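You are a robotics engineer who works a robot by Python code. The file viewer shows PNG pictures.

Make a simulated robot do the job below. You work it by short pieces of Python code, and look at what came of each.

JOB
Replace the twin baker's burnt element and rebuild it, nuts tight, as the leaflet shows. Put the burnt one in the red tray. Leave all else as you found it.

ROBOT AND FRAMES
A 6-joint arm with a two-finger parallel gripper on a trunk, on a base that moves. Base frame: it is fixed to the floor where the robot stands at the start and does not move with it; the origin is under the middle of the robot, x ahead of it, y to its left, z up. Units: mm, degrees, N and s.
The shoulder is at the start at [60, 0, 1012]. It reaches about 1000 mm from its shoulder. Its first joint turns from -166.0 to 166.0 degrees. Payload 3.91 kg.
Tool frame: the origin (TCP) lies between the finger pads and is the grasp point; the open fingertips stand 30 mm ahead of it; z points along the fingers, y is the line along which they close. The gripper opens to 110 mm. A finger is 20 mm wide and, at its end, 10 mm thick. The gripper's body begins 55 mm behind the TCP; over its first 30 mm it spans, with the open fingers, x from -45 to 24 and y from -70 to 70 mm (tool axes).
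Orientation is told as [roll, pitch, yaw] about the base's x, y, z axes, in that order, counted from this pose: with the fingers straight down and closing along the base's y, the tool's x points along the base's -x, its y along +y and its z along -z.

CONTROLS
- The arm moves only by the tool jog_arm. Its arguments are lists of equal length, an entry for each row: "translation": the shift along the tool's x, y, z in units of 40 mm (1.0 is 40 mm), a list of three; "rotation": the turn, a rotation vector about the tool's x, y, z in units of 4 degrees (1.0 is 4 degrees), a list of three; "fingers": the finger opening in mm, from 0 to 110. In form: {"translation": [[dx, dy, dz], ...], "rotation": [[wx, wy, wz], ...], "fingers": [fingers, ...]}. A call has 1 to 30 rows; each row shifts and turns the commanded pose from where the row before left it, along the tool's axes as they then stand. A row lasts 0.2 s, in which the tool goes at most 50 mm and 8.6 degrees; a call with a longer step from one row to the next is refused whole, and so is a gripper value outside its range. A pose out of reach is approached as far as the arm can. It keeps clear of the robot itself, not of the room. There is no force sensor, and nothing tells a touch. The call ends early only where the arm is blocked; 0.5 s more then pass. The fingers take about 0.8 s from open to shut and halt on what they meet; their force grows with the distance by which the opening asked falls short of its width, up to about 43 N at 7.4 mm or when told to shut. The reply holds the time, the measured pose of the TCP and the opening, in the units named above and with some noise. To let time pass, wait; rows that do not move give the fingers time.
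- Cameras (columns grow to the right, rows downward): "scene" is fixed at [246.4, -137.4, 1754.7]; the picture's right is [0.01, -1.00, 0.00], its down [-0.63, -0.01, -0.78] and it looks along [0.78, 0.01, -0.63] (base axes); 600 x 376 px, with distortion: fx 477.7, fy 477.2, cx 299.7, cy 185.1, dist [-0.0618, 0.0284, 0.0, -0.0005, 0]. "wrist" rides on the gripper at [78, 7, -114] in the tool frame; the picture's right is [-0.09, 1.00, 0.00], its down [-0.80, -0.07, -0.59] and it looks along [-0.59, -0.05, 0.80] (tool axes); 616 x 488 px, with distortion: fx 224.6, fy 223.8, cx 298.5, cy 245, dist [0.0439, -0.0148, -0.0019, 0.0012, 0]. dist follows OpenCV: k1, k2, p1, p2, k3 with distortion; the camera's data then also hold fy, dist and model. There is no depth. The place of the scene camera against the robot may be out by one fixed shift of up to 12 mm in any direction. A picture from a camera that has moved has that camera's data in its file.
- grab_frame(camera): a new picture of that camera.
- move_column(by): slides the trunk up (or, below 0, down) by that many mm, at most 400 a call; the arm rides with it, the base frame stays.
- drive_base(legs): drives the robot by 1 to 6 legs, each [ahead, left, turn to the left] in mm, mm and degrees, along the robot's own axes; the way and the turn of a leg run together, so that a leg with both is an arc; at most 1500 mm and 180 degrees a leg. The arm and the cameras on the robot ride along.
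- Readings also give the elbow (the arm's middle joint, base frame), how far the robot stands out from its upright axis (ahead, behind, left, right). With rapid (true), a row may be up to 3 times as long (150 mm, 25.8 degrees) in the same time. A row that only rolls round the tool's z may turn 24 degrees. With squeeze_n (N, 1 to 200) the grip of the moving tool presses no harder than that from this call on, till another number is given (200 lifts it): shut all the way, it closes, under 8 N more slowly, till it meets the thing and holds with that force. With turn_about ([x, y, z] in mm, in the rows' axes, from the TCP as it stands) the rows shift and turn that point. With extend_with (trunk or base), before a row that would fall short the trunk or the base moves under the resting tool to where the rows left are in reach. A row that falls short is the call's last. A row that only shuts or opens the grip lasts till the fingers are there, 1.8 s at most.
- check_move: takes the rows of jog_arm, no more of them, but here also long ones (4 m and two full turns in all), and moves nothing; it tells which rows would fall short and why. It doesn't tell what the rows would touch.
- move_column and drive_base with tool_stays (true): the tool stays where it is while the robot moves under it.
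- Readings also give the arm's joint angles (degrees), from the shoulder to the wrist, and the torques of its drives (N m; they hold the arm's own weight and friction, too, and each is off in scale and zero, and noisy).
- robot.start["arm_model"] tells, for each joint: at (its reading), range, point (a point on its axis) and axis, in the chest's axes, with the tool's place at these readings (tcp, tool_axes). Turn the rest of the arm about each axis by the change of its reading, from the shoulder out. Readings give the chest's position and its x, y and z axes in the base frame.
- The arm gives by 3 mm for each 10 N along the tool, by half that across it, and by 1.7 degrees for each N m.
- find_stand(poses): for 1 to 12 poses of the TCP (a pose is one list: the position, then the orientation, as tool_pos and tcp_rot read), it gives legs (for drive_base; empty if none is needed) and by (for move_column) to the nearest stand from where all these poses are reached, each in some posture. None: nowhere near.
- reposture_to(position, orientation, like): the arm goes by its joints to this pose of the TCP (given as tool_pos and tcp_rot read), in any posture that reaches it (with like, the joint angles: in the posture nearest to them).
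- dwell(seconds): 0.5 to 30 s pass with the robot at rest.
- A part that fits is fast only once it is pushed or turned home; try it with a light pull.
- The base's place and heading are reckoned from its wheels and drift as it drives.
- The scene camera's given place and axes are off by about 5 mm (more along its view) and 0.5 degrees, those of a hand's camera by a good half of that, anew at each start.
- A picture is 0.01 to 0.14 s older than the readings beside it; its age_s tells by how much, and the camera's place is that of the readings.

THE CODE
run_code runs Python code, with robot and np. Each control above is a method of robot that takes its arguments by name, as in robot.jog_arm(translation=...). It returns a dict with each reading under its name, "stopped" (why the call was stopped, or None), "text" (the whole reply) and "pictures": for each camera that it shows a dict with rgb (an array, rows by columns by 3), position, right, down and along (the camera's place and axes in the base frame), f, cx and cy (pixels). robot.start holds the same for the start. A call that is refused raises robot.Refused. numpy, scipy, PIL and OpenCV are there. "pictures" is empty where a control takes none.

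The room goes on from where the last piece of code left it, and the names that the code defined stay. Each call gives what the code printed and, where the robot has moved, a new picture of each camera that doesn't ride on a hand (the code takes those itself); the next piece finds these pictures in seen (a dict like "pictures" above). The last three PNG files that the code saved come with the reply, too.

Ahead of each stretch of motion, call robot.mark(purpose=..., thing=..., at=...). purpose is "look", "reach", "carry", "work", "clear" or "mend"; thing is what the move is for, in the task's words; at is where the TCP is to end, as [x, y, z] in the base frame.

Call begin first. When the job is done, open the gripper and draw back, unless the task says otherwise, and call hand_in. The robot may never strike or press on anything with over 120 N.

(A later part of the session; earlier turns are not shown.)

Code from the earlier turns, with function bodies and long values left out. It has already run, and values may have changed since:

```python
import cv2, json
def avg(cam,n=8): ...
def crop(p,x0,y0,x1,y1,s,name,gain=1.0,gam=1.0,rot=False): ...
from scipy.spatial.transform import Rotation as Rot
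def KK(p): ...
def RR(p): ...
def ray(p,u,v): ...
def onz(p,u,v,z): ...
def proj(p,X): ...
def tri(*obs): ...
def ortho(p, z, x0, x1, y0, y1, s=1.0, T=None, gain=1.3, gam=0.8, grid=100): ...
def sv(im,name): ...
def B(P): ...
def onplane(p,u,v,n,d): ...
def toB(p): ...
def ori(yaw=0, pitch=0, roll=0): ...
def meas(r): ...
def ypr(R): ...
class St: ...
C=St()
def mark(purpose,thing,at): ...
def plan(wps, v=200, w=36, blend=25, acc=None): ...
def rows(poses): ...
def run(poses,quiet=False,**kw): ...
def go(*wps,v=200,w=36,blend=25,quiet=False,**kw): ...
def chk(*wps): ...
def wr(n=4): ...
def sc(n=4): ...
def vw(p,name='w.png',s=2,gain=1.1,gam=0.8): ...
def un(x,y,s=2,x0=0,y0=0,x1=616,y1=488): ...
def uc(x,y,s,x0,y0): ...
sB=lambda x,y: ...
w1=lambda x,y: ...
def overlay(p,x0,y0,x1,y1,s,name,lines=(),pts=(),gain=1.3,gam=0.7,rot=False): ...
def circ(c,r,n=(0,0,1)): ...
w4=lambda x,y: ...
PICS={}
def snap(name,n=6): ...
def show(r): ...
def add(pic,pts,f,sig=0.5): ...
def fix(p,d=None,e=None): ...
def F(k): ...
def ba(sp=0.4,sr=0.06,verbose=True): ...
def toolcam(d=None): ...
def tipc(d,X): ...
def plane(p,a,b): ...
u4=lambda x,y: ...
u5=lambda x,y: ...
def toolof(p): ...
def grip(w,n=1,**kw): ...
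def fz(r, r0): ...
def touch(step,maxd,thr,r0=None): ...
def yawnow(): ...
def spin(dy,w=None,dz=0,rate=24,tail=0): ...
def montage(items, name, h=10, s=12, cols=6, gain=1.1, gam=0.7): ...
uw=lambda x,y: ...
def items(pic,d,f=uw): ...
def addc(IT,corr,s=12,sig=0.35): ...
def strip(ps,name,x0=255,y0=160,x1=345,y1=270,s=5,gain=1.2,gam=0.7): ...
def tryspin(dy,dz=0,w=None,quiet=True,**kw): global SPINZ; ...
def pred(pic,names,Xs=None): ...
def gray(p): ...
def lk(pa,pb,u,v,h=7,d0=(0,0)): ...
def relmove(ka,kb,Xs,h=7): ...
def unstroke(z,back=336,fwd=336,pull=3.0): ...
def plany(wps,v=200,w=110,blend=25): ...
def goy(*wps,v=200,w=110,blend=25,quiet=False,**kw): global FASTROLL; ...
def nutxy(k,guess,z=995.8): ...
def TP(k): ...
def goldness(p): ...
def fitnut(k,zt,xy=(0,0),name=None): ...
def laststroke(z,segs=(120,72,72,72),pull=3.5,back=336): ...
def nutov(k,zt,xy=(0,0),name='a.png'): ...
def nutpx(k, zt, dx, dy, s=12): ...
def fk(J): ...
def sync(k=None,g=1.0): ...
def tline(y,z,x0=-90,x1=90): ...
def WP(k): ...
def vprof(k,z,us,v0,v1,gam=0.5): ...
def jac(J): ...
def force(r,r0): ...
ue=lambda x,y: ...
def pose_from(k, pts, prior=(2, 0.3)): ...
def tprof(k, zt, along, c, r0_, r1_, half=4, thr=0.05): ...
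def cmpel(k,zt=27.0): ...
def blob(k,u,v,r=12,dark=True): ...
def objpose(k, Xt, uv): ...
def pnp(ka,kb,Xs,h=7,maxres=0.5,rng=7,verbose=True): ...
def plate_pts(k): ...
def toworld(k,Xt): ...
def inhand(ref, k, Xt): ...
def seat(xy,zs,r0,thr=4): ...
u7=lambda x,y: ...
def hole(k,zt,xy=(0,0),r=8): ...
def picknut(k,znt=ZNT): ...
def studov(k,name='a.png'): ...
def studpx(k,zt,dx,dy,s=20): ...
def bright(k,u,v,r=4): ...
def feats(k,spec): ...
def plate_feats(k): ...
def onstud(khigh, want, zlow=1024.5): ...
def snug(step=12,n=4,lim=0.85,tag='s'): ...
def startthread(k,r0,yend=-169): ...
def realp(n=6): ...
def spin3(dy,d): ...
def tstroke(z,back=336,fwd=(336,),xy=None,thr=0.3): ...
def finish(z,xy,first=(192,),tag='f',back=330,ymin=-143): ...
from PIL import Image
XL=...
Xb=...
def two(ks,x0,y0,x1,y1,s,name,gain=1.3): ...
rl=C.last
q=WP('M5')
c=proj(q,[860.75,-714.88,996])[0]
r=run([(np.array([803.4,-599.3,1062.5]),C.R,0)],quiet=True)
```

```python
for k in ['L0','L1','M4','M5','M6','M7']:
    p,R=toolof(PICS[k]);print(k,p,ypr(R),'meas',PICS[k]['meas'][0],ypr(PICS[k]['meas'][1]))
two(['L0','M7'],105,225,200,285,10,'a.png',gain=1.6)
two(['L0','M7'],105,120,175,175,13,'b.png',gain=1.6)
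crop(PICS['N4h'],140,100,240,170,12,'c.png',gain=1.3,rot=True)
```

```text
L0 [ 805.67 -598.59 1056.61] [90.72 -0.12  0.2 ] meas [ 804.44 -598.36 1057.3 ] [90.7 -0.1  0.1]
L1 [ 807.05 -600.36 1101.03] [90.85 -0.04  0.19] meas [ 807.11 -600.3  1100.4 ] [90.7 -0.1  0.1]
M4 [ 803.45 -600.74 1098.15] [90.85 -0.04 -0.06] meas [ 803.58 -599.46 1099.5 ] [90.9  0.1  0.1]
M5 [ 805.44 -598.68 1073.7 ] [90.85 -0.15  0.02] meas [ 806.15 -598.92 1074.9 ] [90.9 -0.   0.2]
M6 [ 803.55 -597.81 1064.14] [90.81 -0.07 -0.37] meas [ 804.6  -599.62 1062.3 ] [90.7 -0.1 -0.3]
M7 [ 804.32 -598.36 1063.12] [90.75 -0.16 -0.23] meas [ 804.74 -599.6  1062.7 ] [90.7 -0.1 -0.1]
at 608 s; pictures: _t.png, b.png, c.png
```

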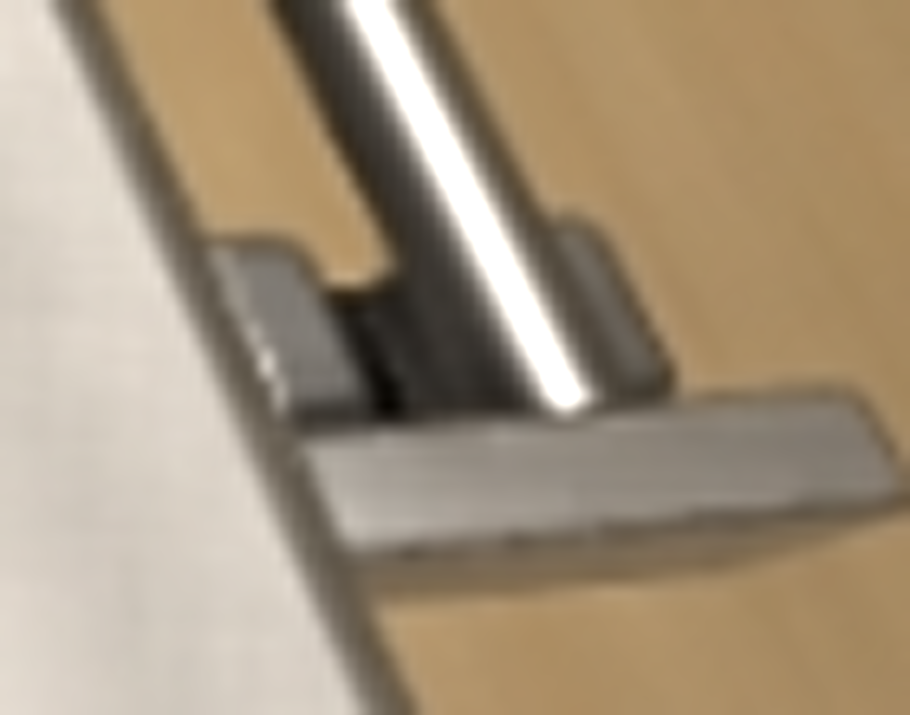

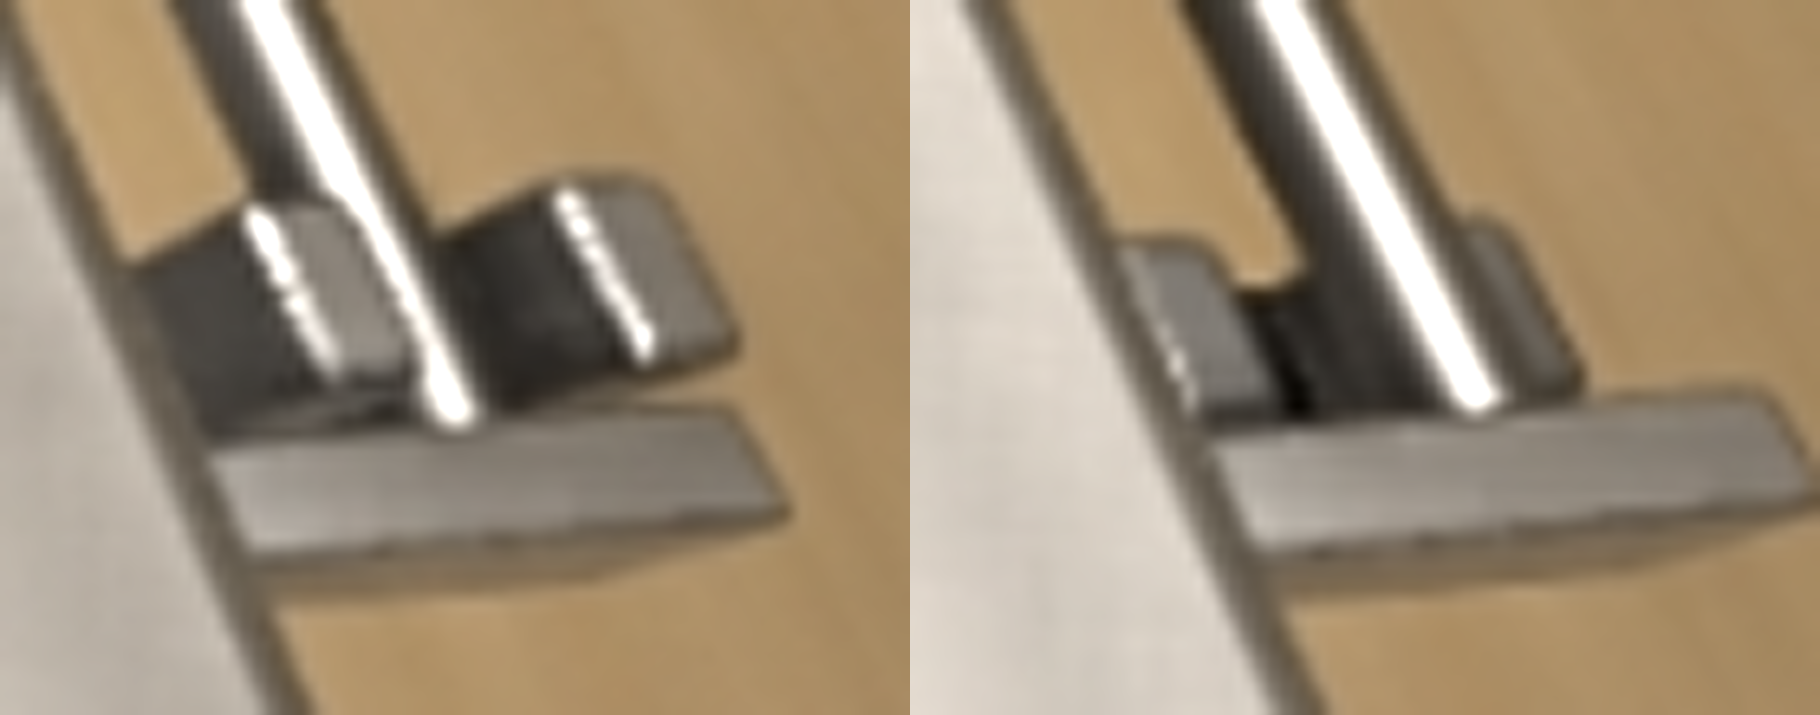

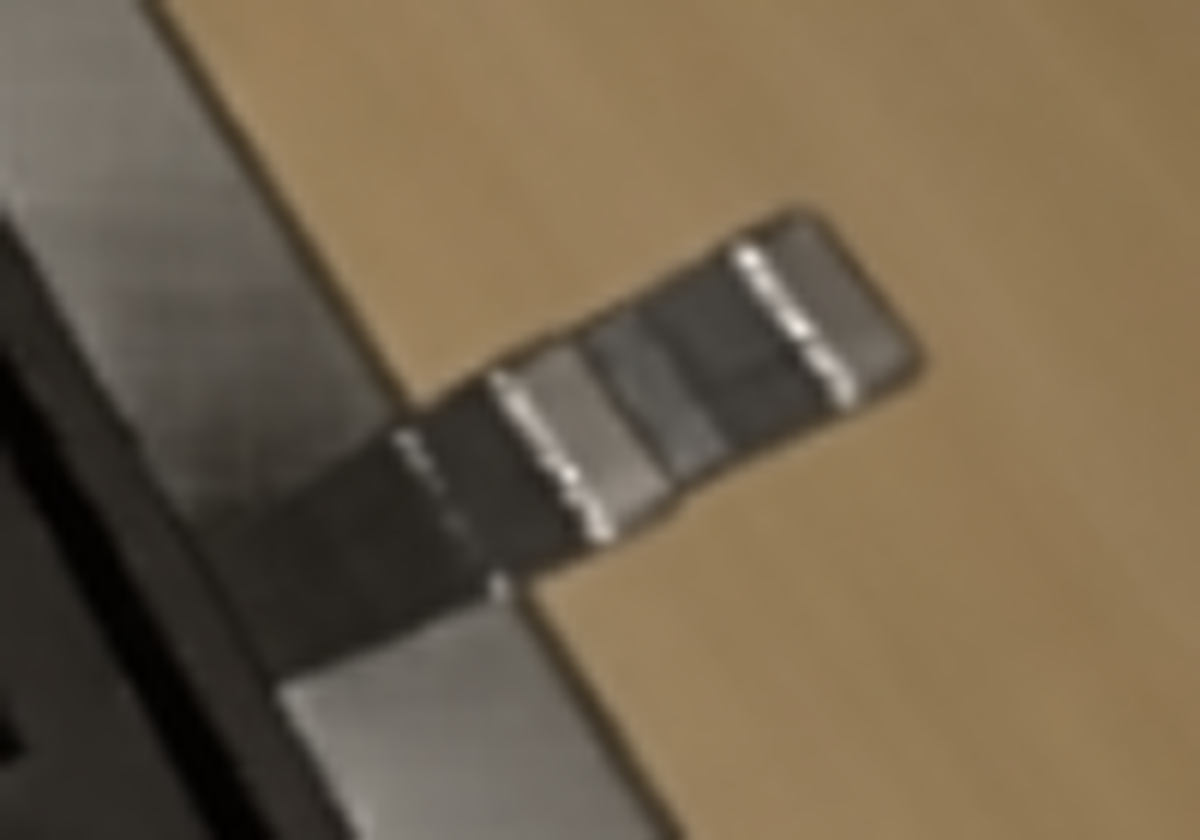

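```python
mark('mend','lid: level it and bring its pin into the forks',[803.5,-599.2,1056])
Rn=C.R@Rot.from_euler('x',-1.9,degrees=True).as_matrix()
r=run([(np.array([803.5,-599.2,1067.0]),Rn,0)],quiet=True);print(force(r,rl),meas(r)[0])
r=run([(np.array([803.5,-599.2,1062.5]),Rn,0)],quiet=True);print(force(r,rl),meas(r)[0])
snap('M8',8);print(toolof(PICS['M8'])[0]);inhand('L0','M8',XL)
two(['L0','M8'],100,115,225,280,6,'a.png')
```

```text
[0.15 0.56 1.02] [ 805.67 -599.05 1068.2 ]
[ 0.07  0.2  -0.03] [ 804.57 -597.7  1063.9 ]
[ 805.53 -599.07 1064.35]
in hand M8 shift [-1.04 -0.74 -1.  ] turn [1.52 0.1  0.12]
at 609 s; pictures: scene, _t.png, a.png
```

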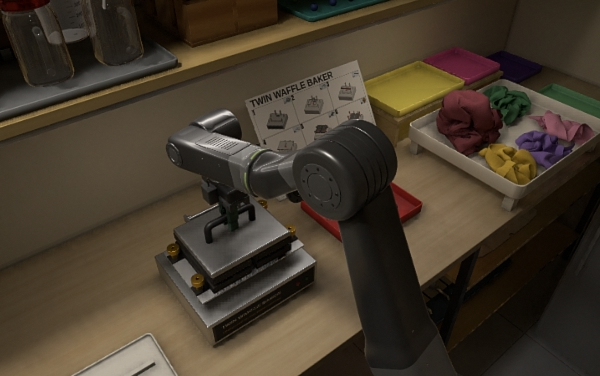

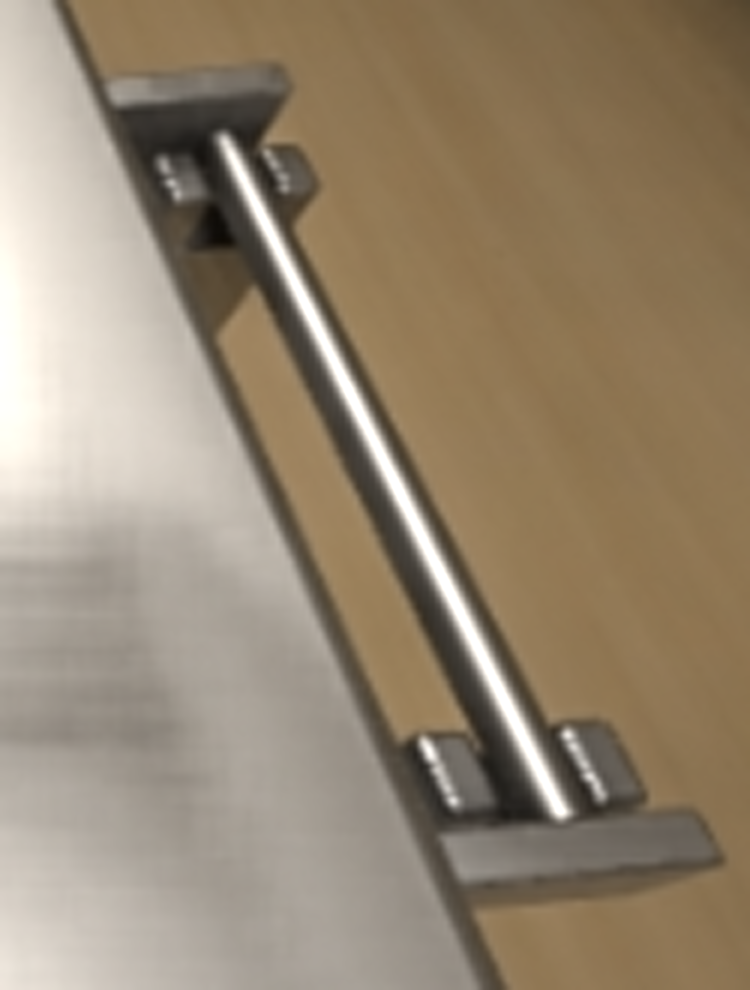

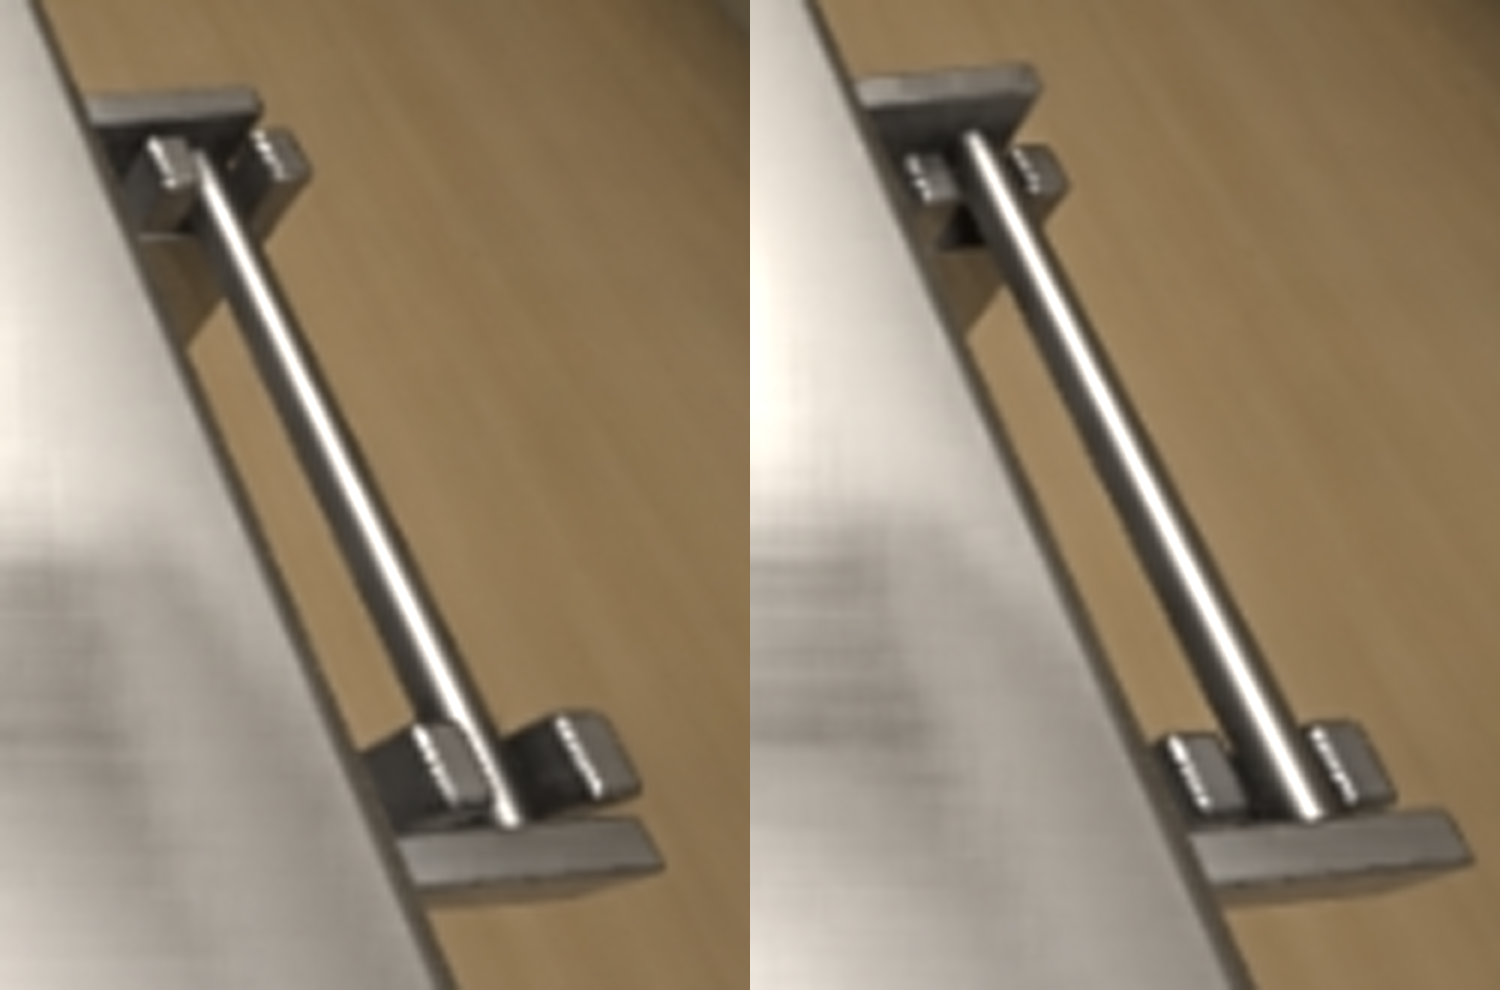

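```python
mark('carry','lid onto the baker',[803.8,-599.2,1055])
hit=seat(np.array([803.7,-599.2]),[1058,1055.5,1053.3,1051.5,1050],rl,10.5)
snap('M9',8);print(toolof(PICS['M9'])[0]);inhand('L0','M9',XL)
two(['L0','M9'],100,115,225,280,6,'a.png')
two(['L0','M9'],120,0,450,45,2.8,'b.png')
```

```text
1058 dz 1.8 [-0.12  0.    1.51]
1055.5 dz 1.2 [ 0.3  -0.01  0.79]
1053.3 dz 2.0 [-0.48  0.33  4.07]
1051.5 dz 3.8 [ 0.26  0.39 12.29]
[ 804.2  -599.37 1053.97]
in hand M9 shift [-0.82 -0.18 -1.07] turn [1.97 0.32 0.28]
at 611 s; pictures: scene, a.png, _t.png, b.png
```

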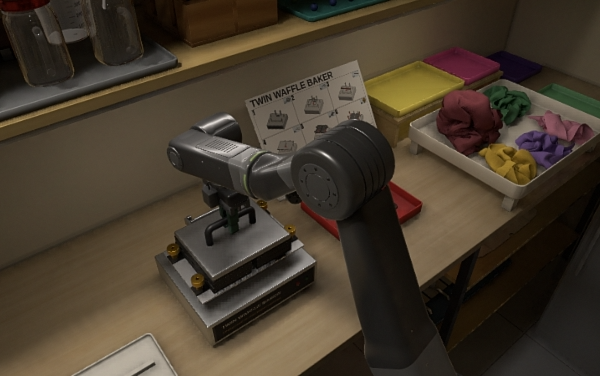

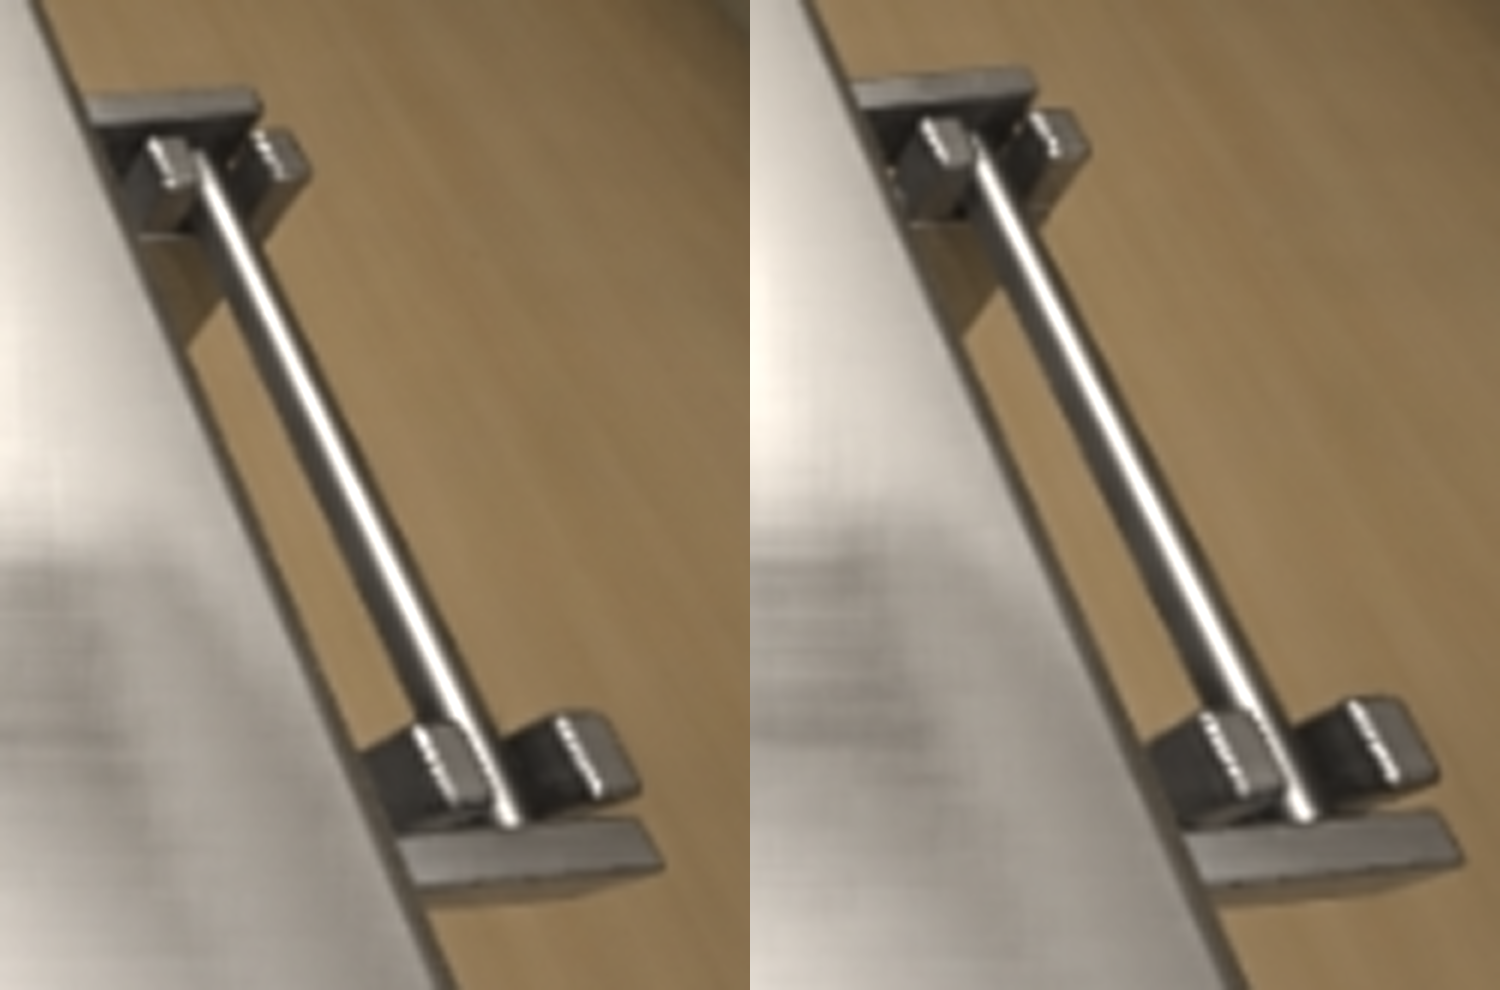

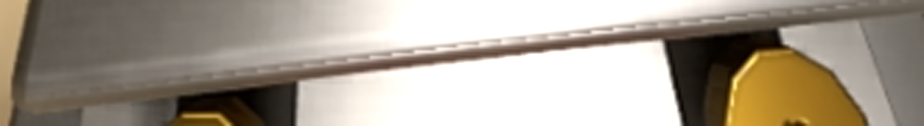

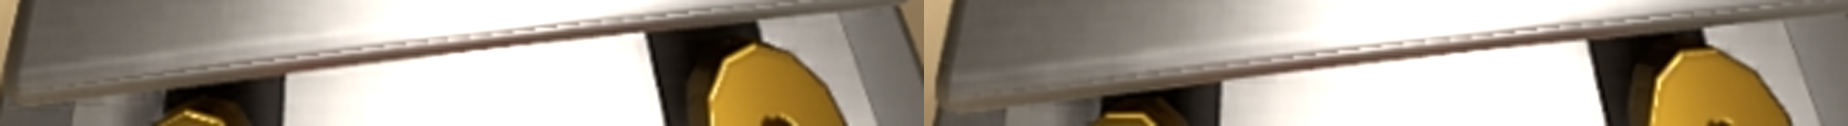

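```python
mark('clear','lid',[610,-720,1140])
grip(52,quiet=True)
snap('M10',6)
go(([803.7,-599.2,1103],ori(91,0),56,90),([735,-610,1107],ori(91,0),70,160),([610,-720,1140],ori(91,0),80,220),blend=8)
snap('M11',8);sF=sc(8)
crop(PICS['M11'],0,0,616,340,2,'b.png',rot=True)
crop(sF,130,150,440,360,5,'a.png',gain=1.6,gam=0.85)
crop(robot.start['pictures']['scene'],130,150,440,360,5,'c.png',gain=1.6,gam=0.85)
```

```text
t616.0 pos [ 612.53 -718.61 1142.9 ] ypr [91.1 -0.1 -0.2] err [2.53 1.39 2.9 ] [-0.1 -0.2  0.1] w 85.6 
   J [2.6, 7.8, 0.0, 89.9, 0.0, 82.0, -94.2] tq [-0.66, -12.96, 0.93, -6.74, -1.06, -0.15, -0.04]
at 616 s; pictures: scene, b.png, a.png, c.png
```

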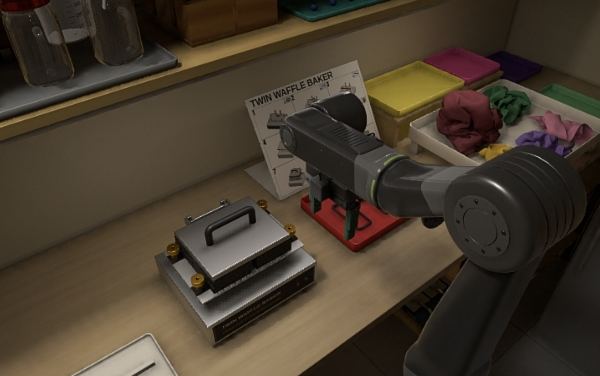

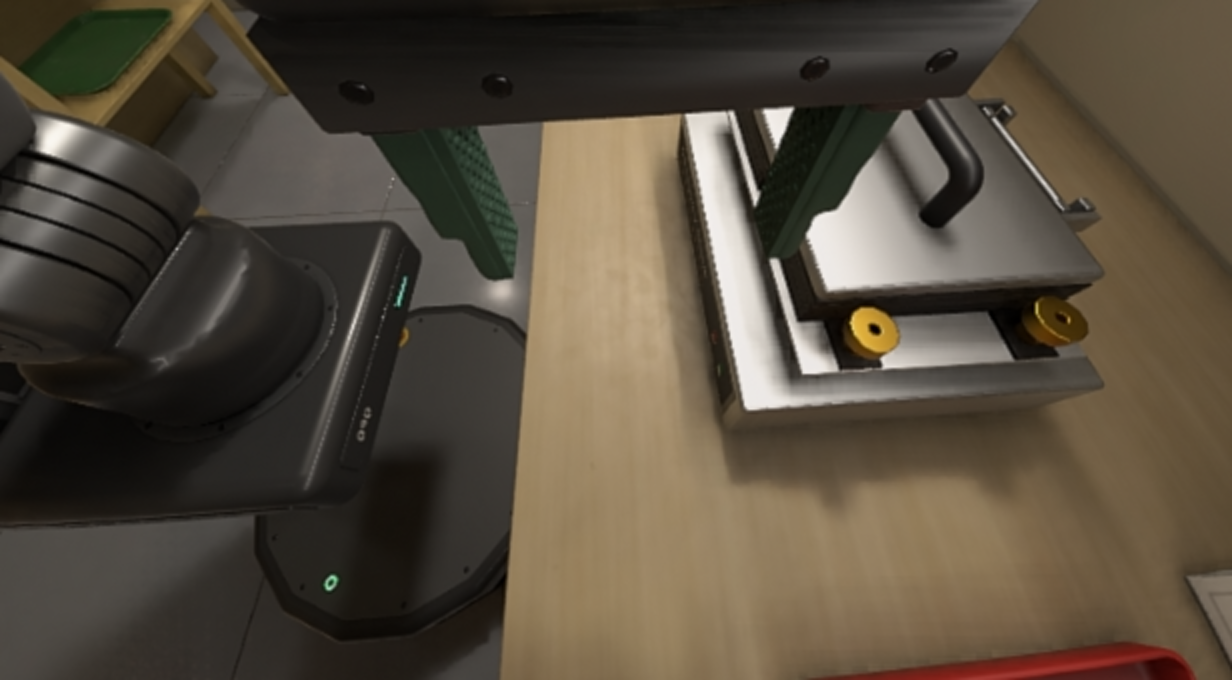

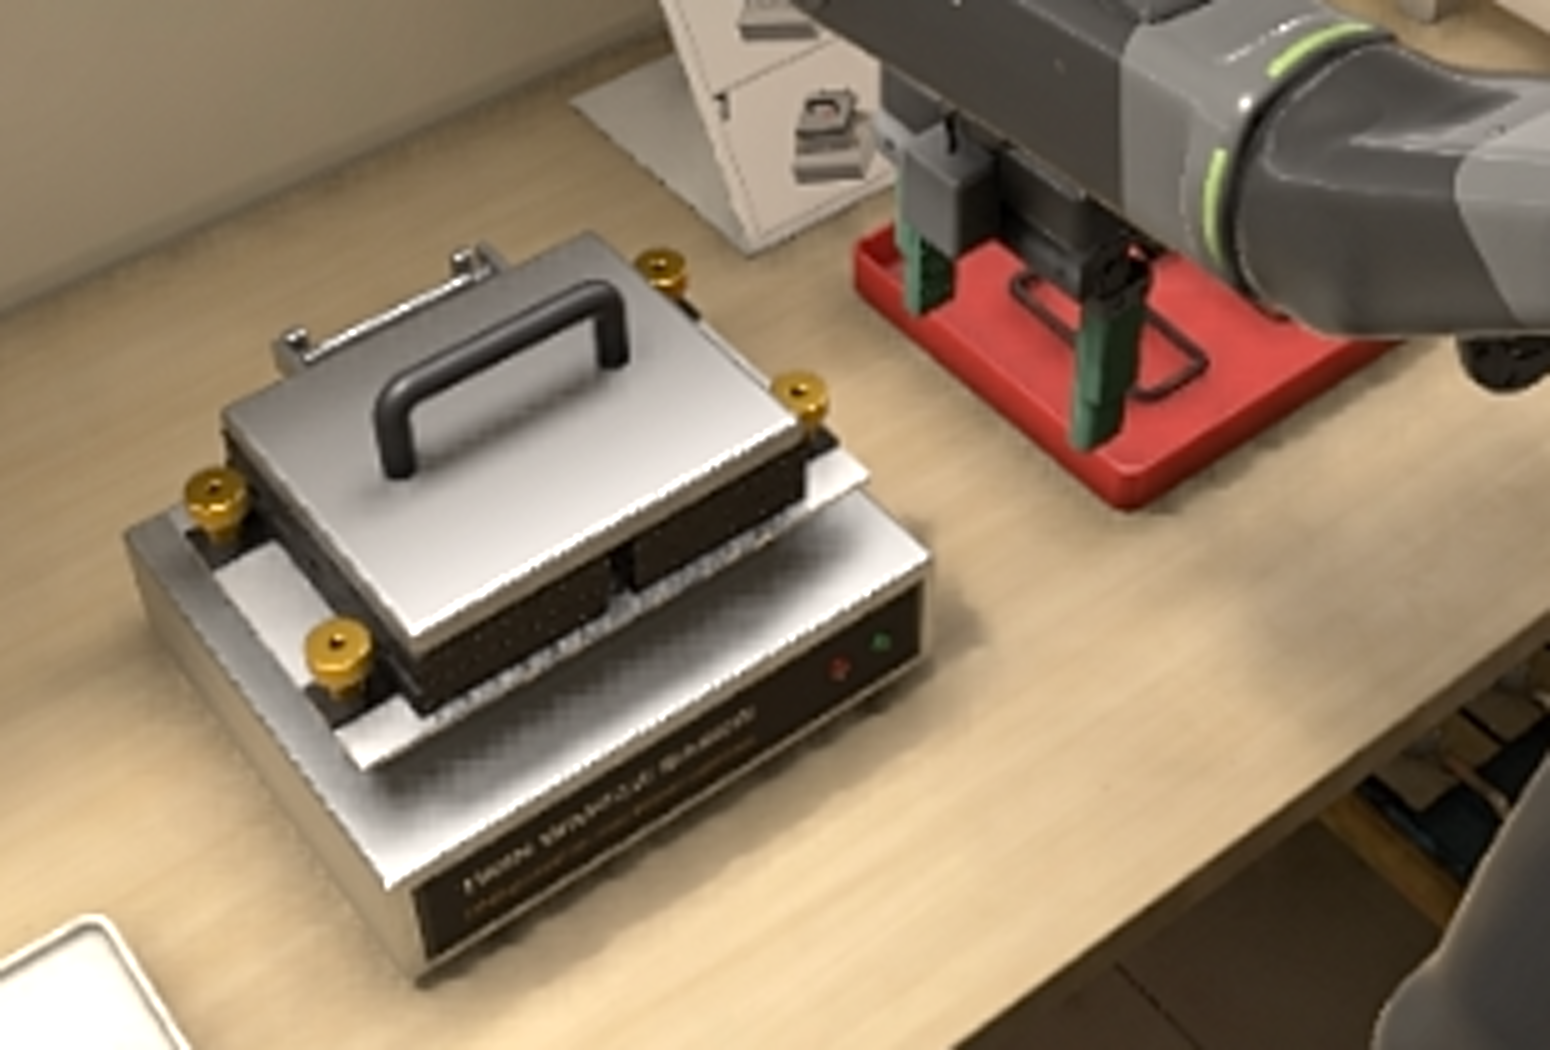

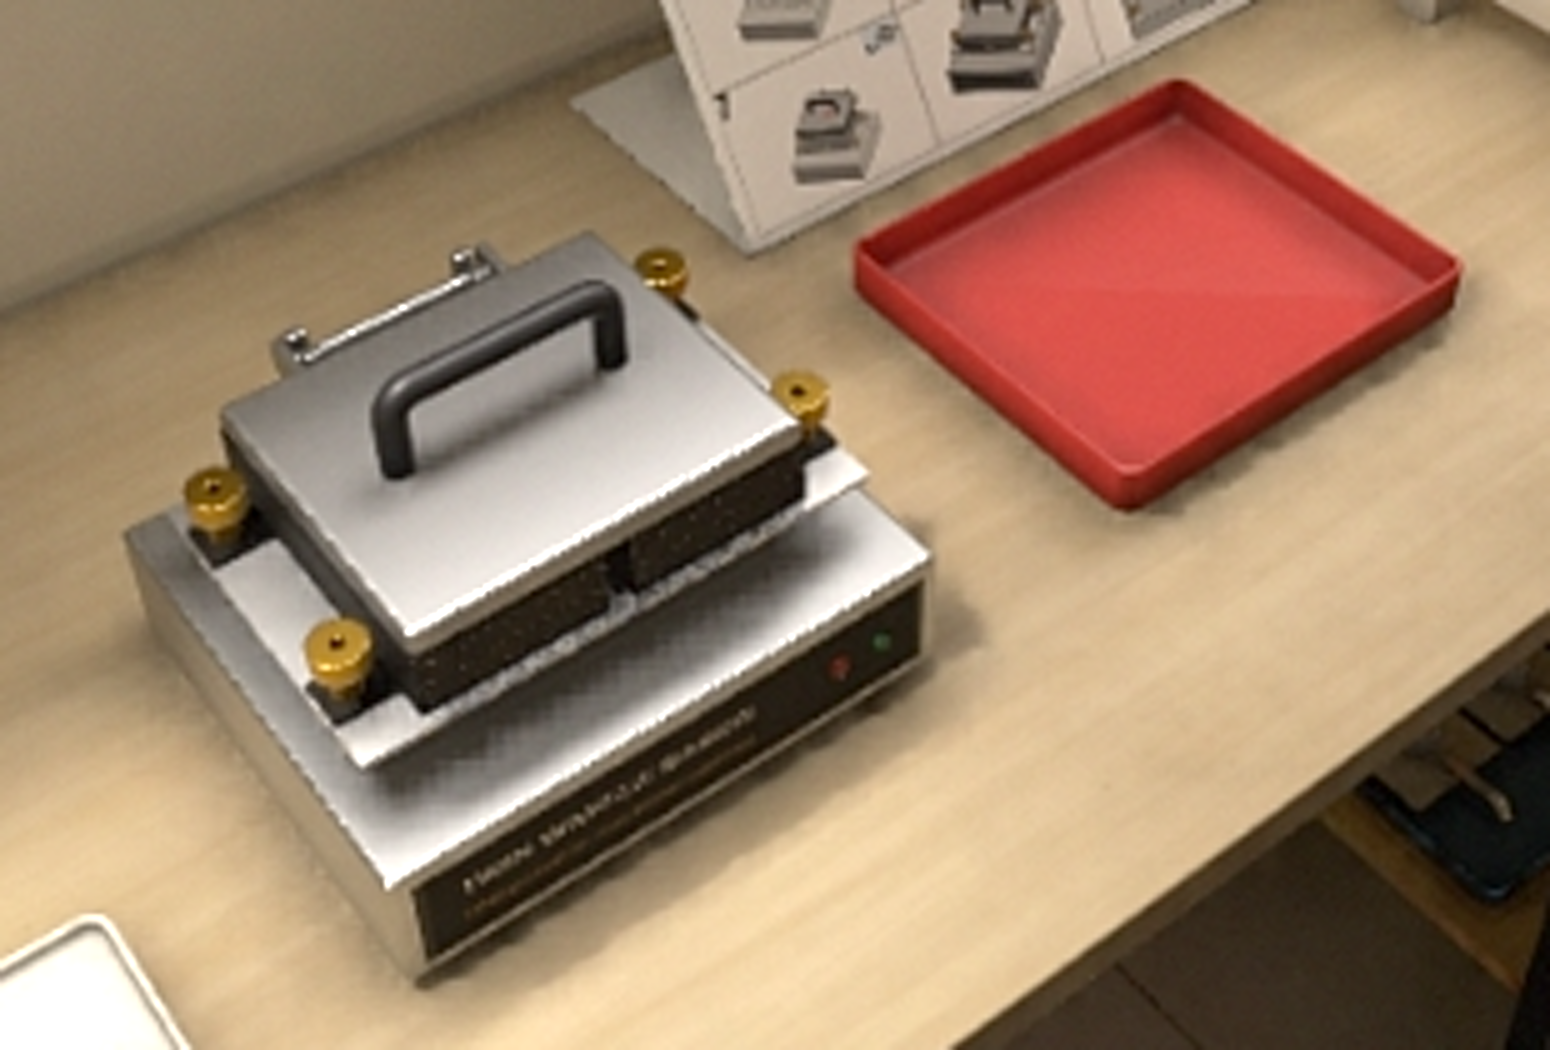

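```python
a=robot.start['pictures']['scene']['rgb'].astype(np.float32);b=sF['rgb'].astype(np.float32)
b=b*np.median(a[150:260,:120])/np.median(b[150:260,:120])
d=np.clip(np.abs(cv2.GaussianBlur(a,(0,0),0.8)-cv2.GaussianBlur(b,(0,0),0.8))*5,0,255)
im=np.vstack([np.hstack([np.clip(a*1.4,0,255),np.clip(b*1.4,0,255)]),np.hstack([d,d*0])]).astype(np.uint8)
Image.fromarray(im).resize((1800,1128),Image.LANCZOS).save('a.png')
```

```text
at 616 s; pictures: a.png
```

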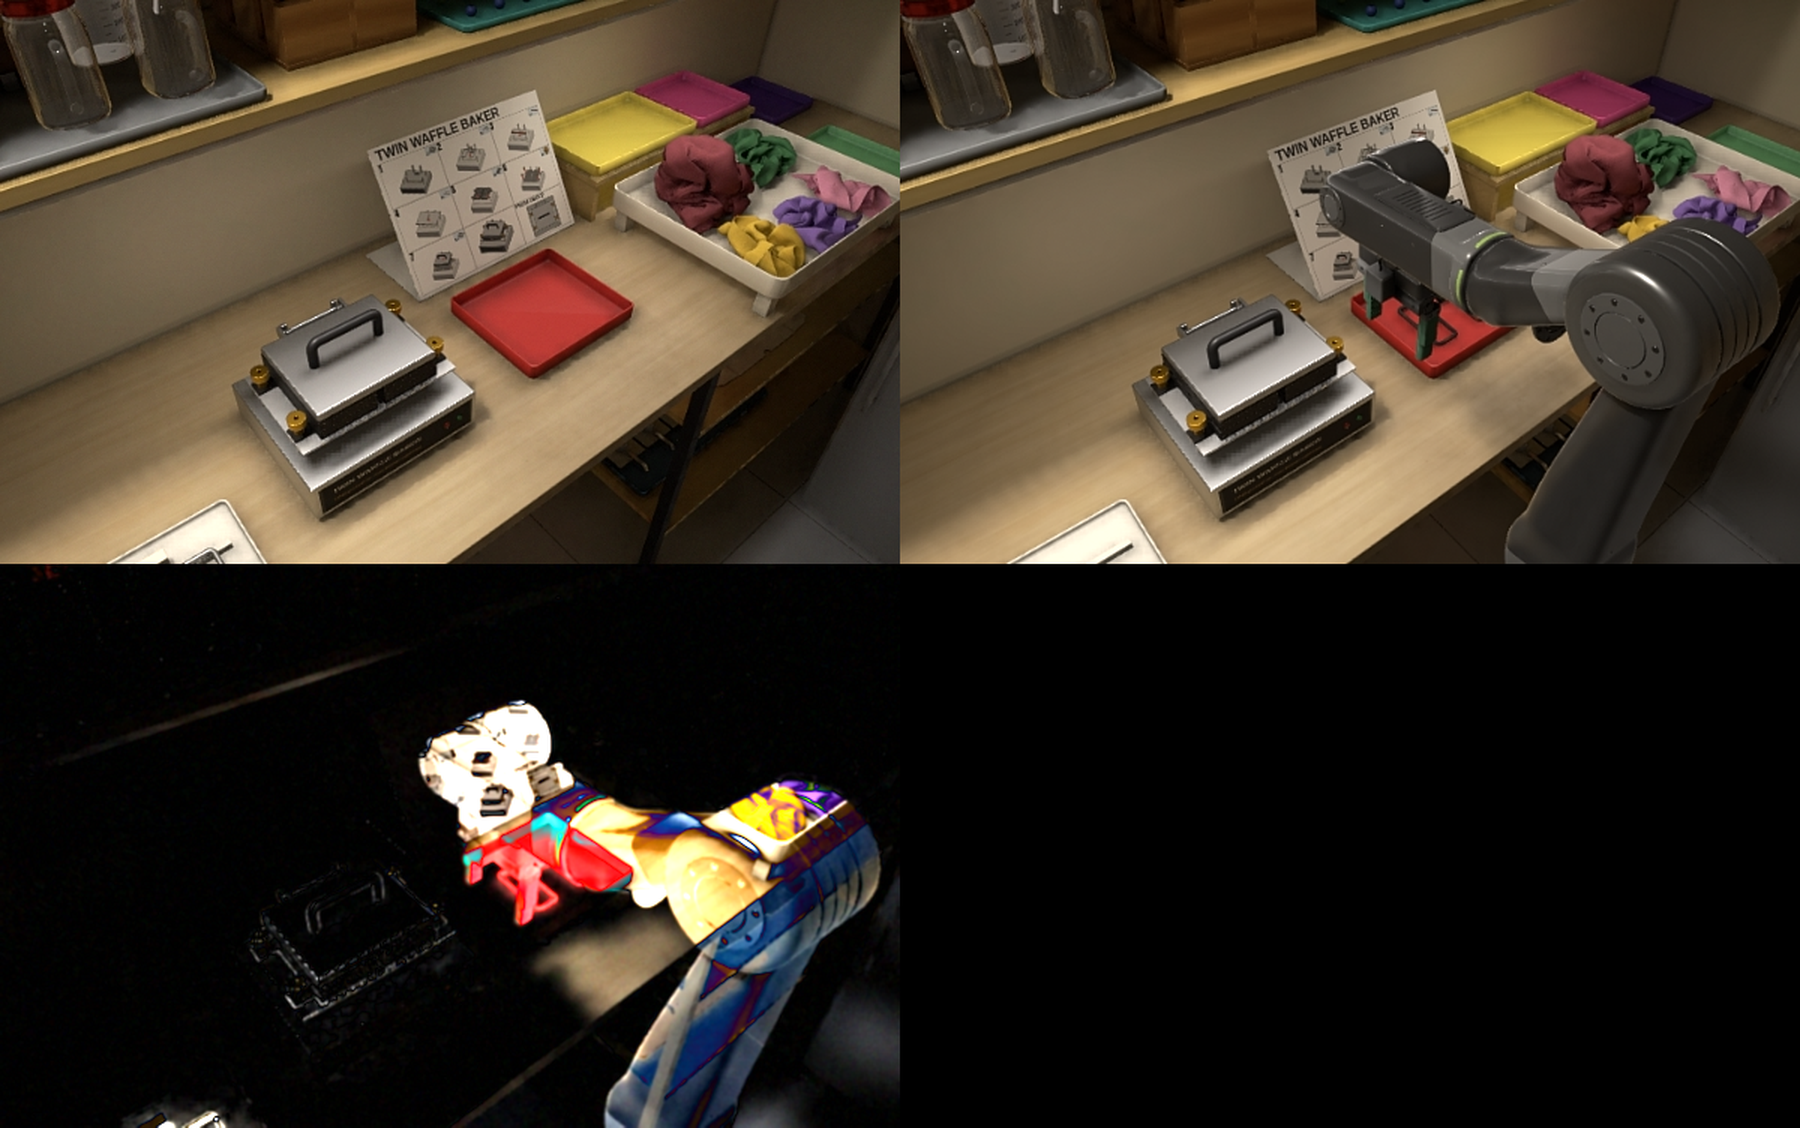

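Request:
hand_in()

```text
Handed in.
```

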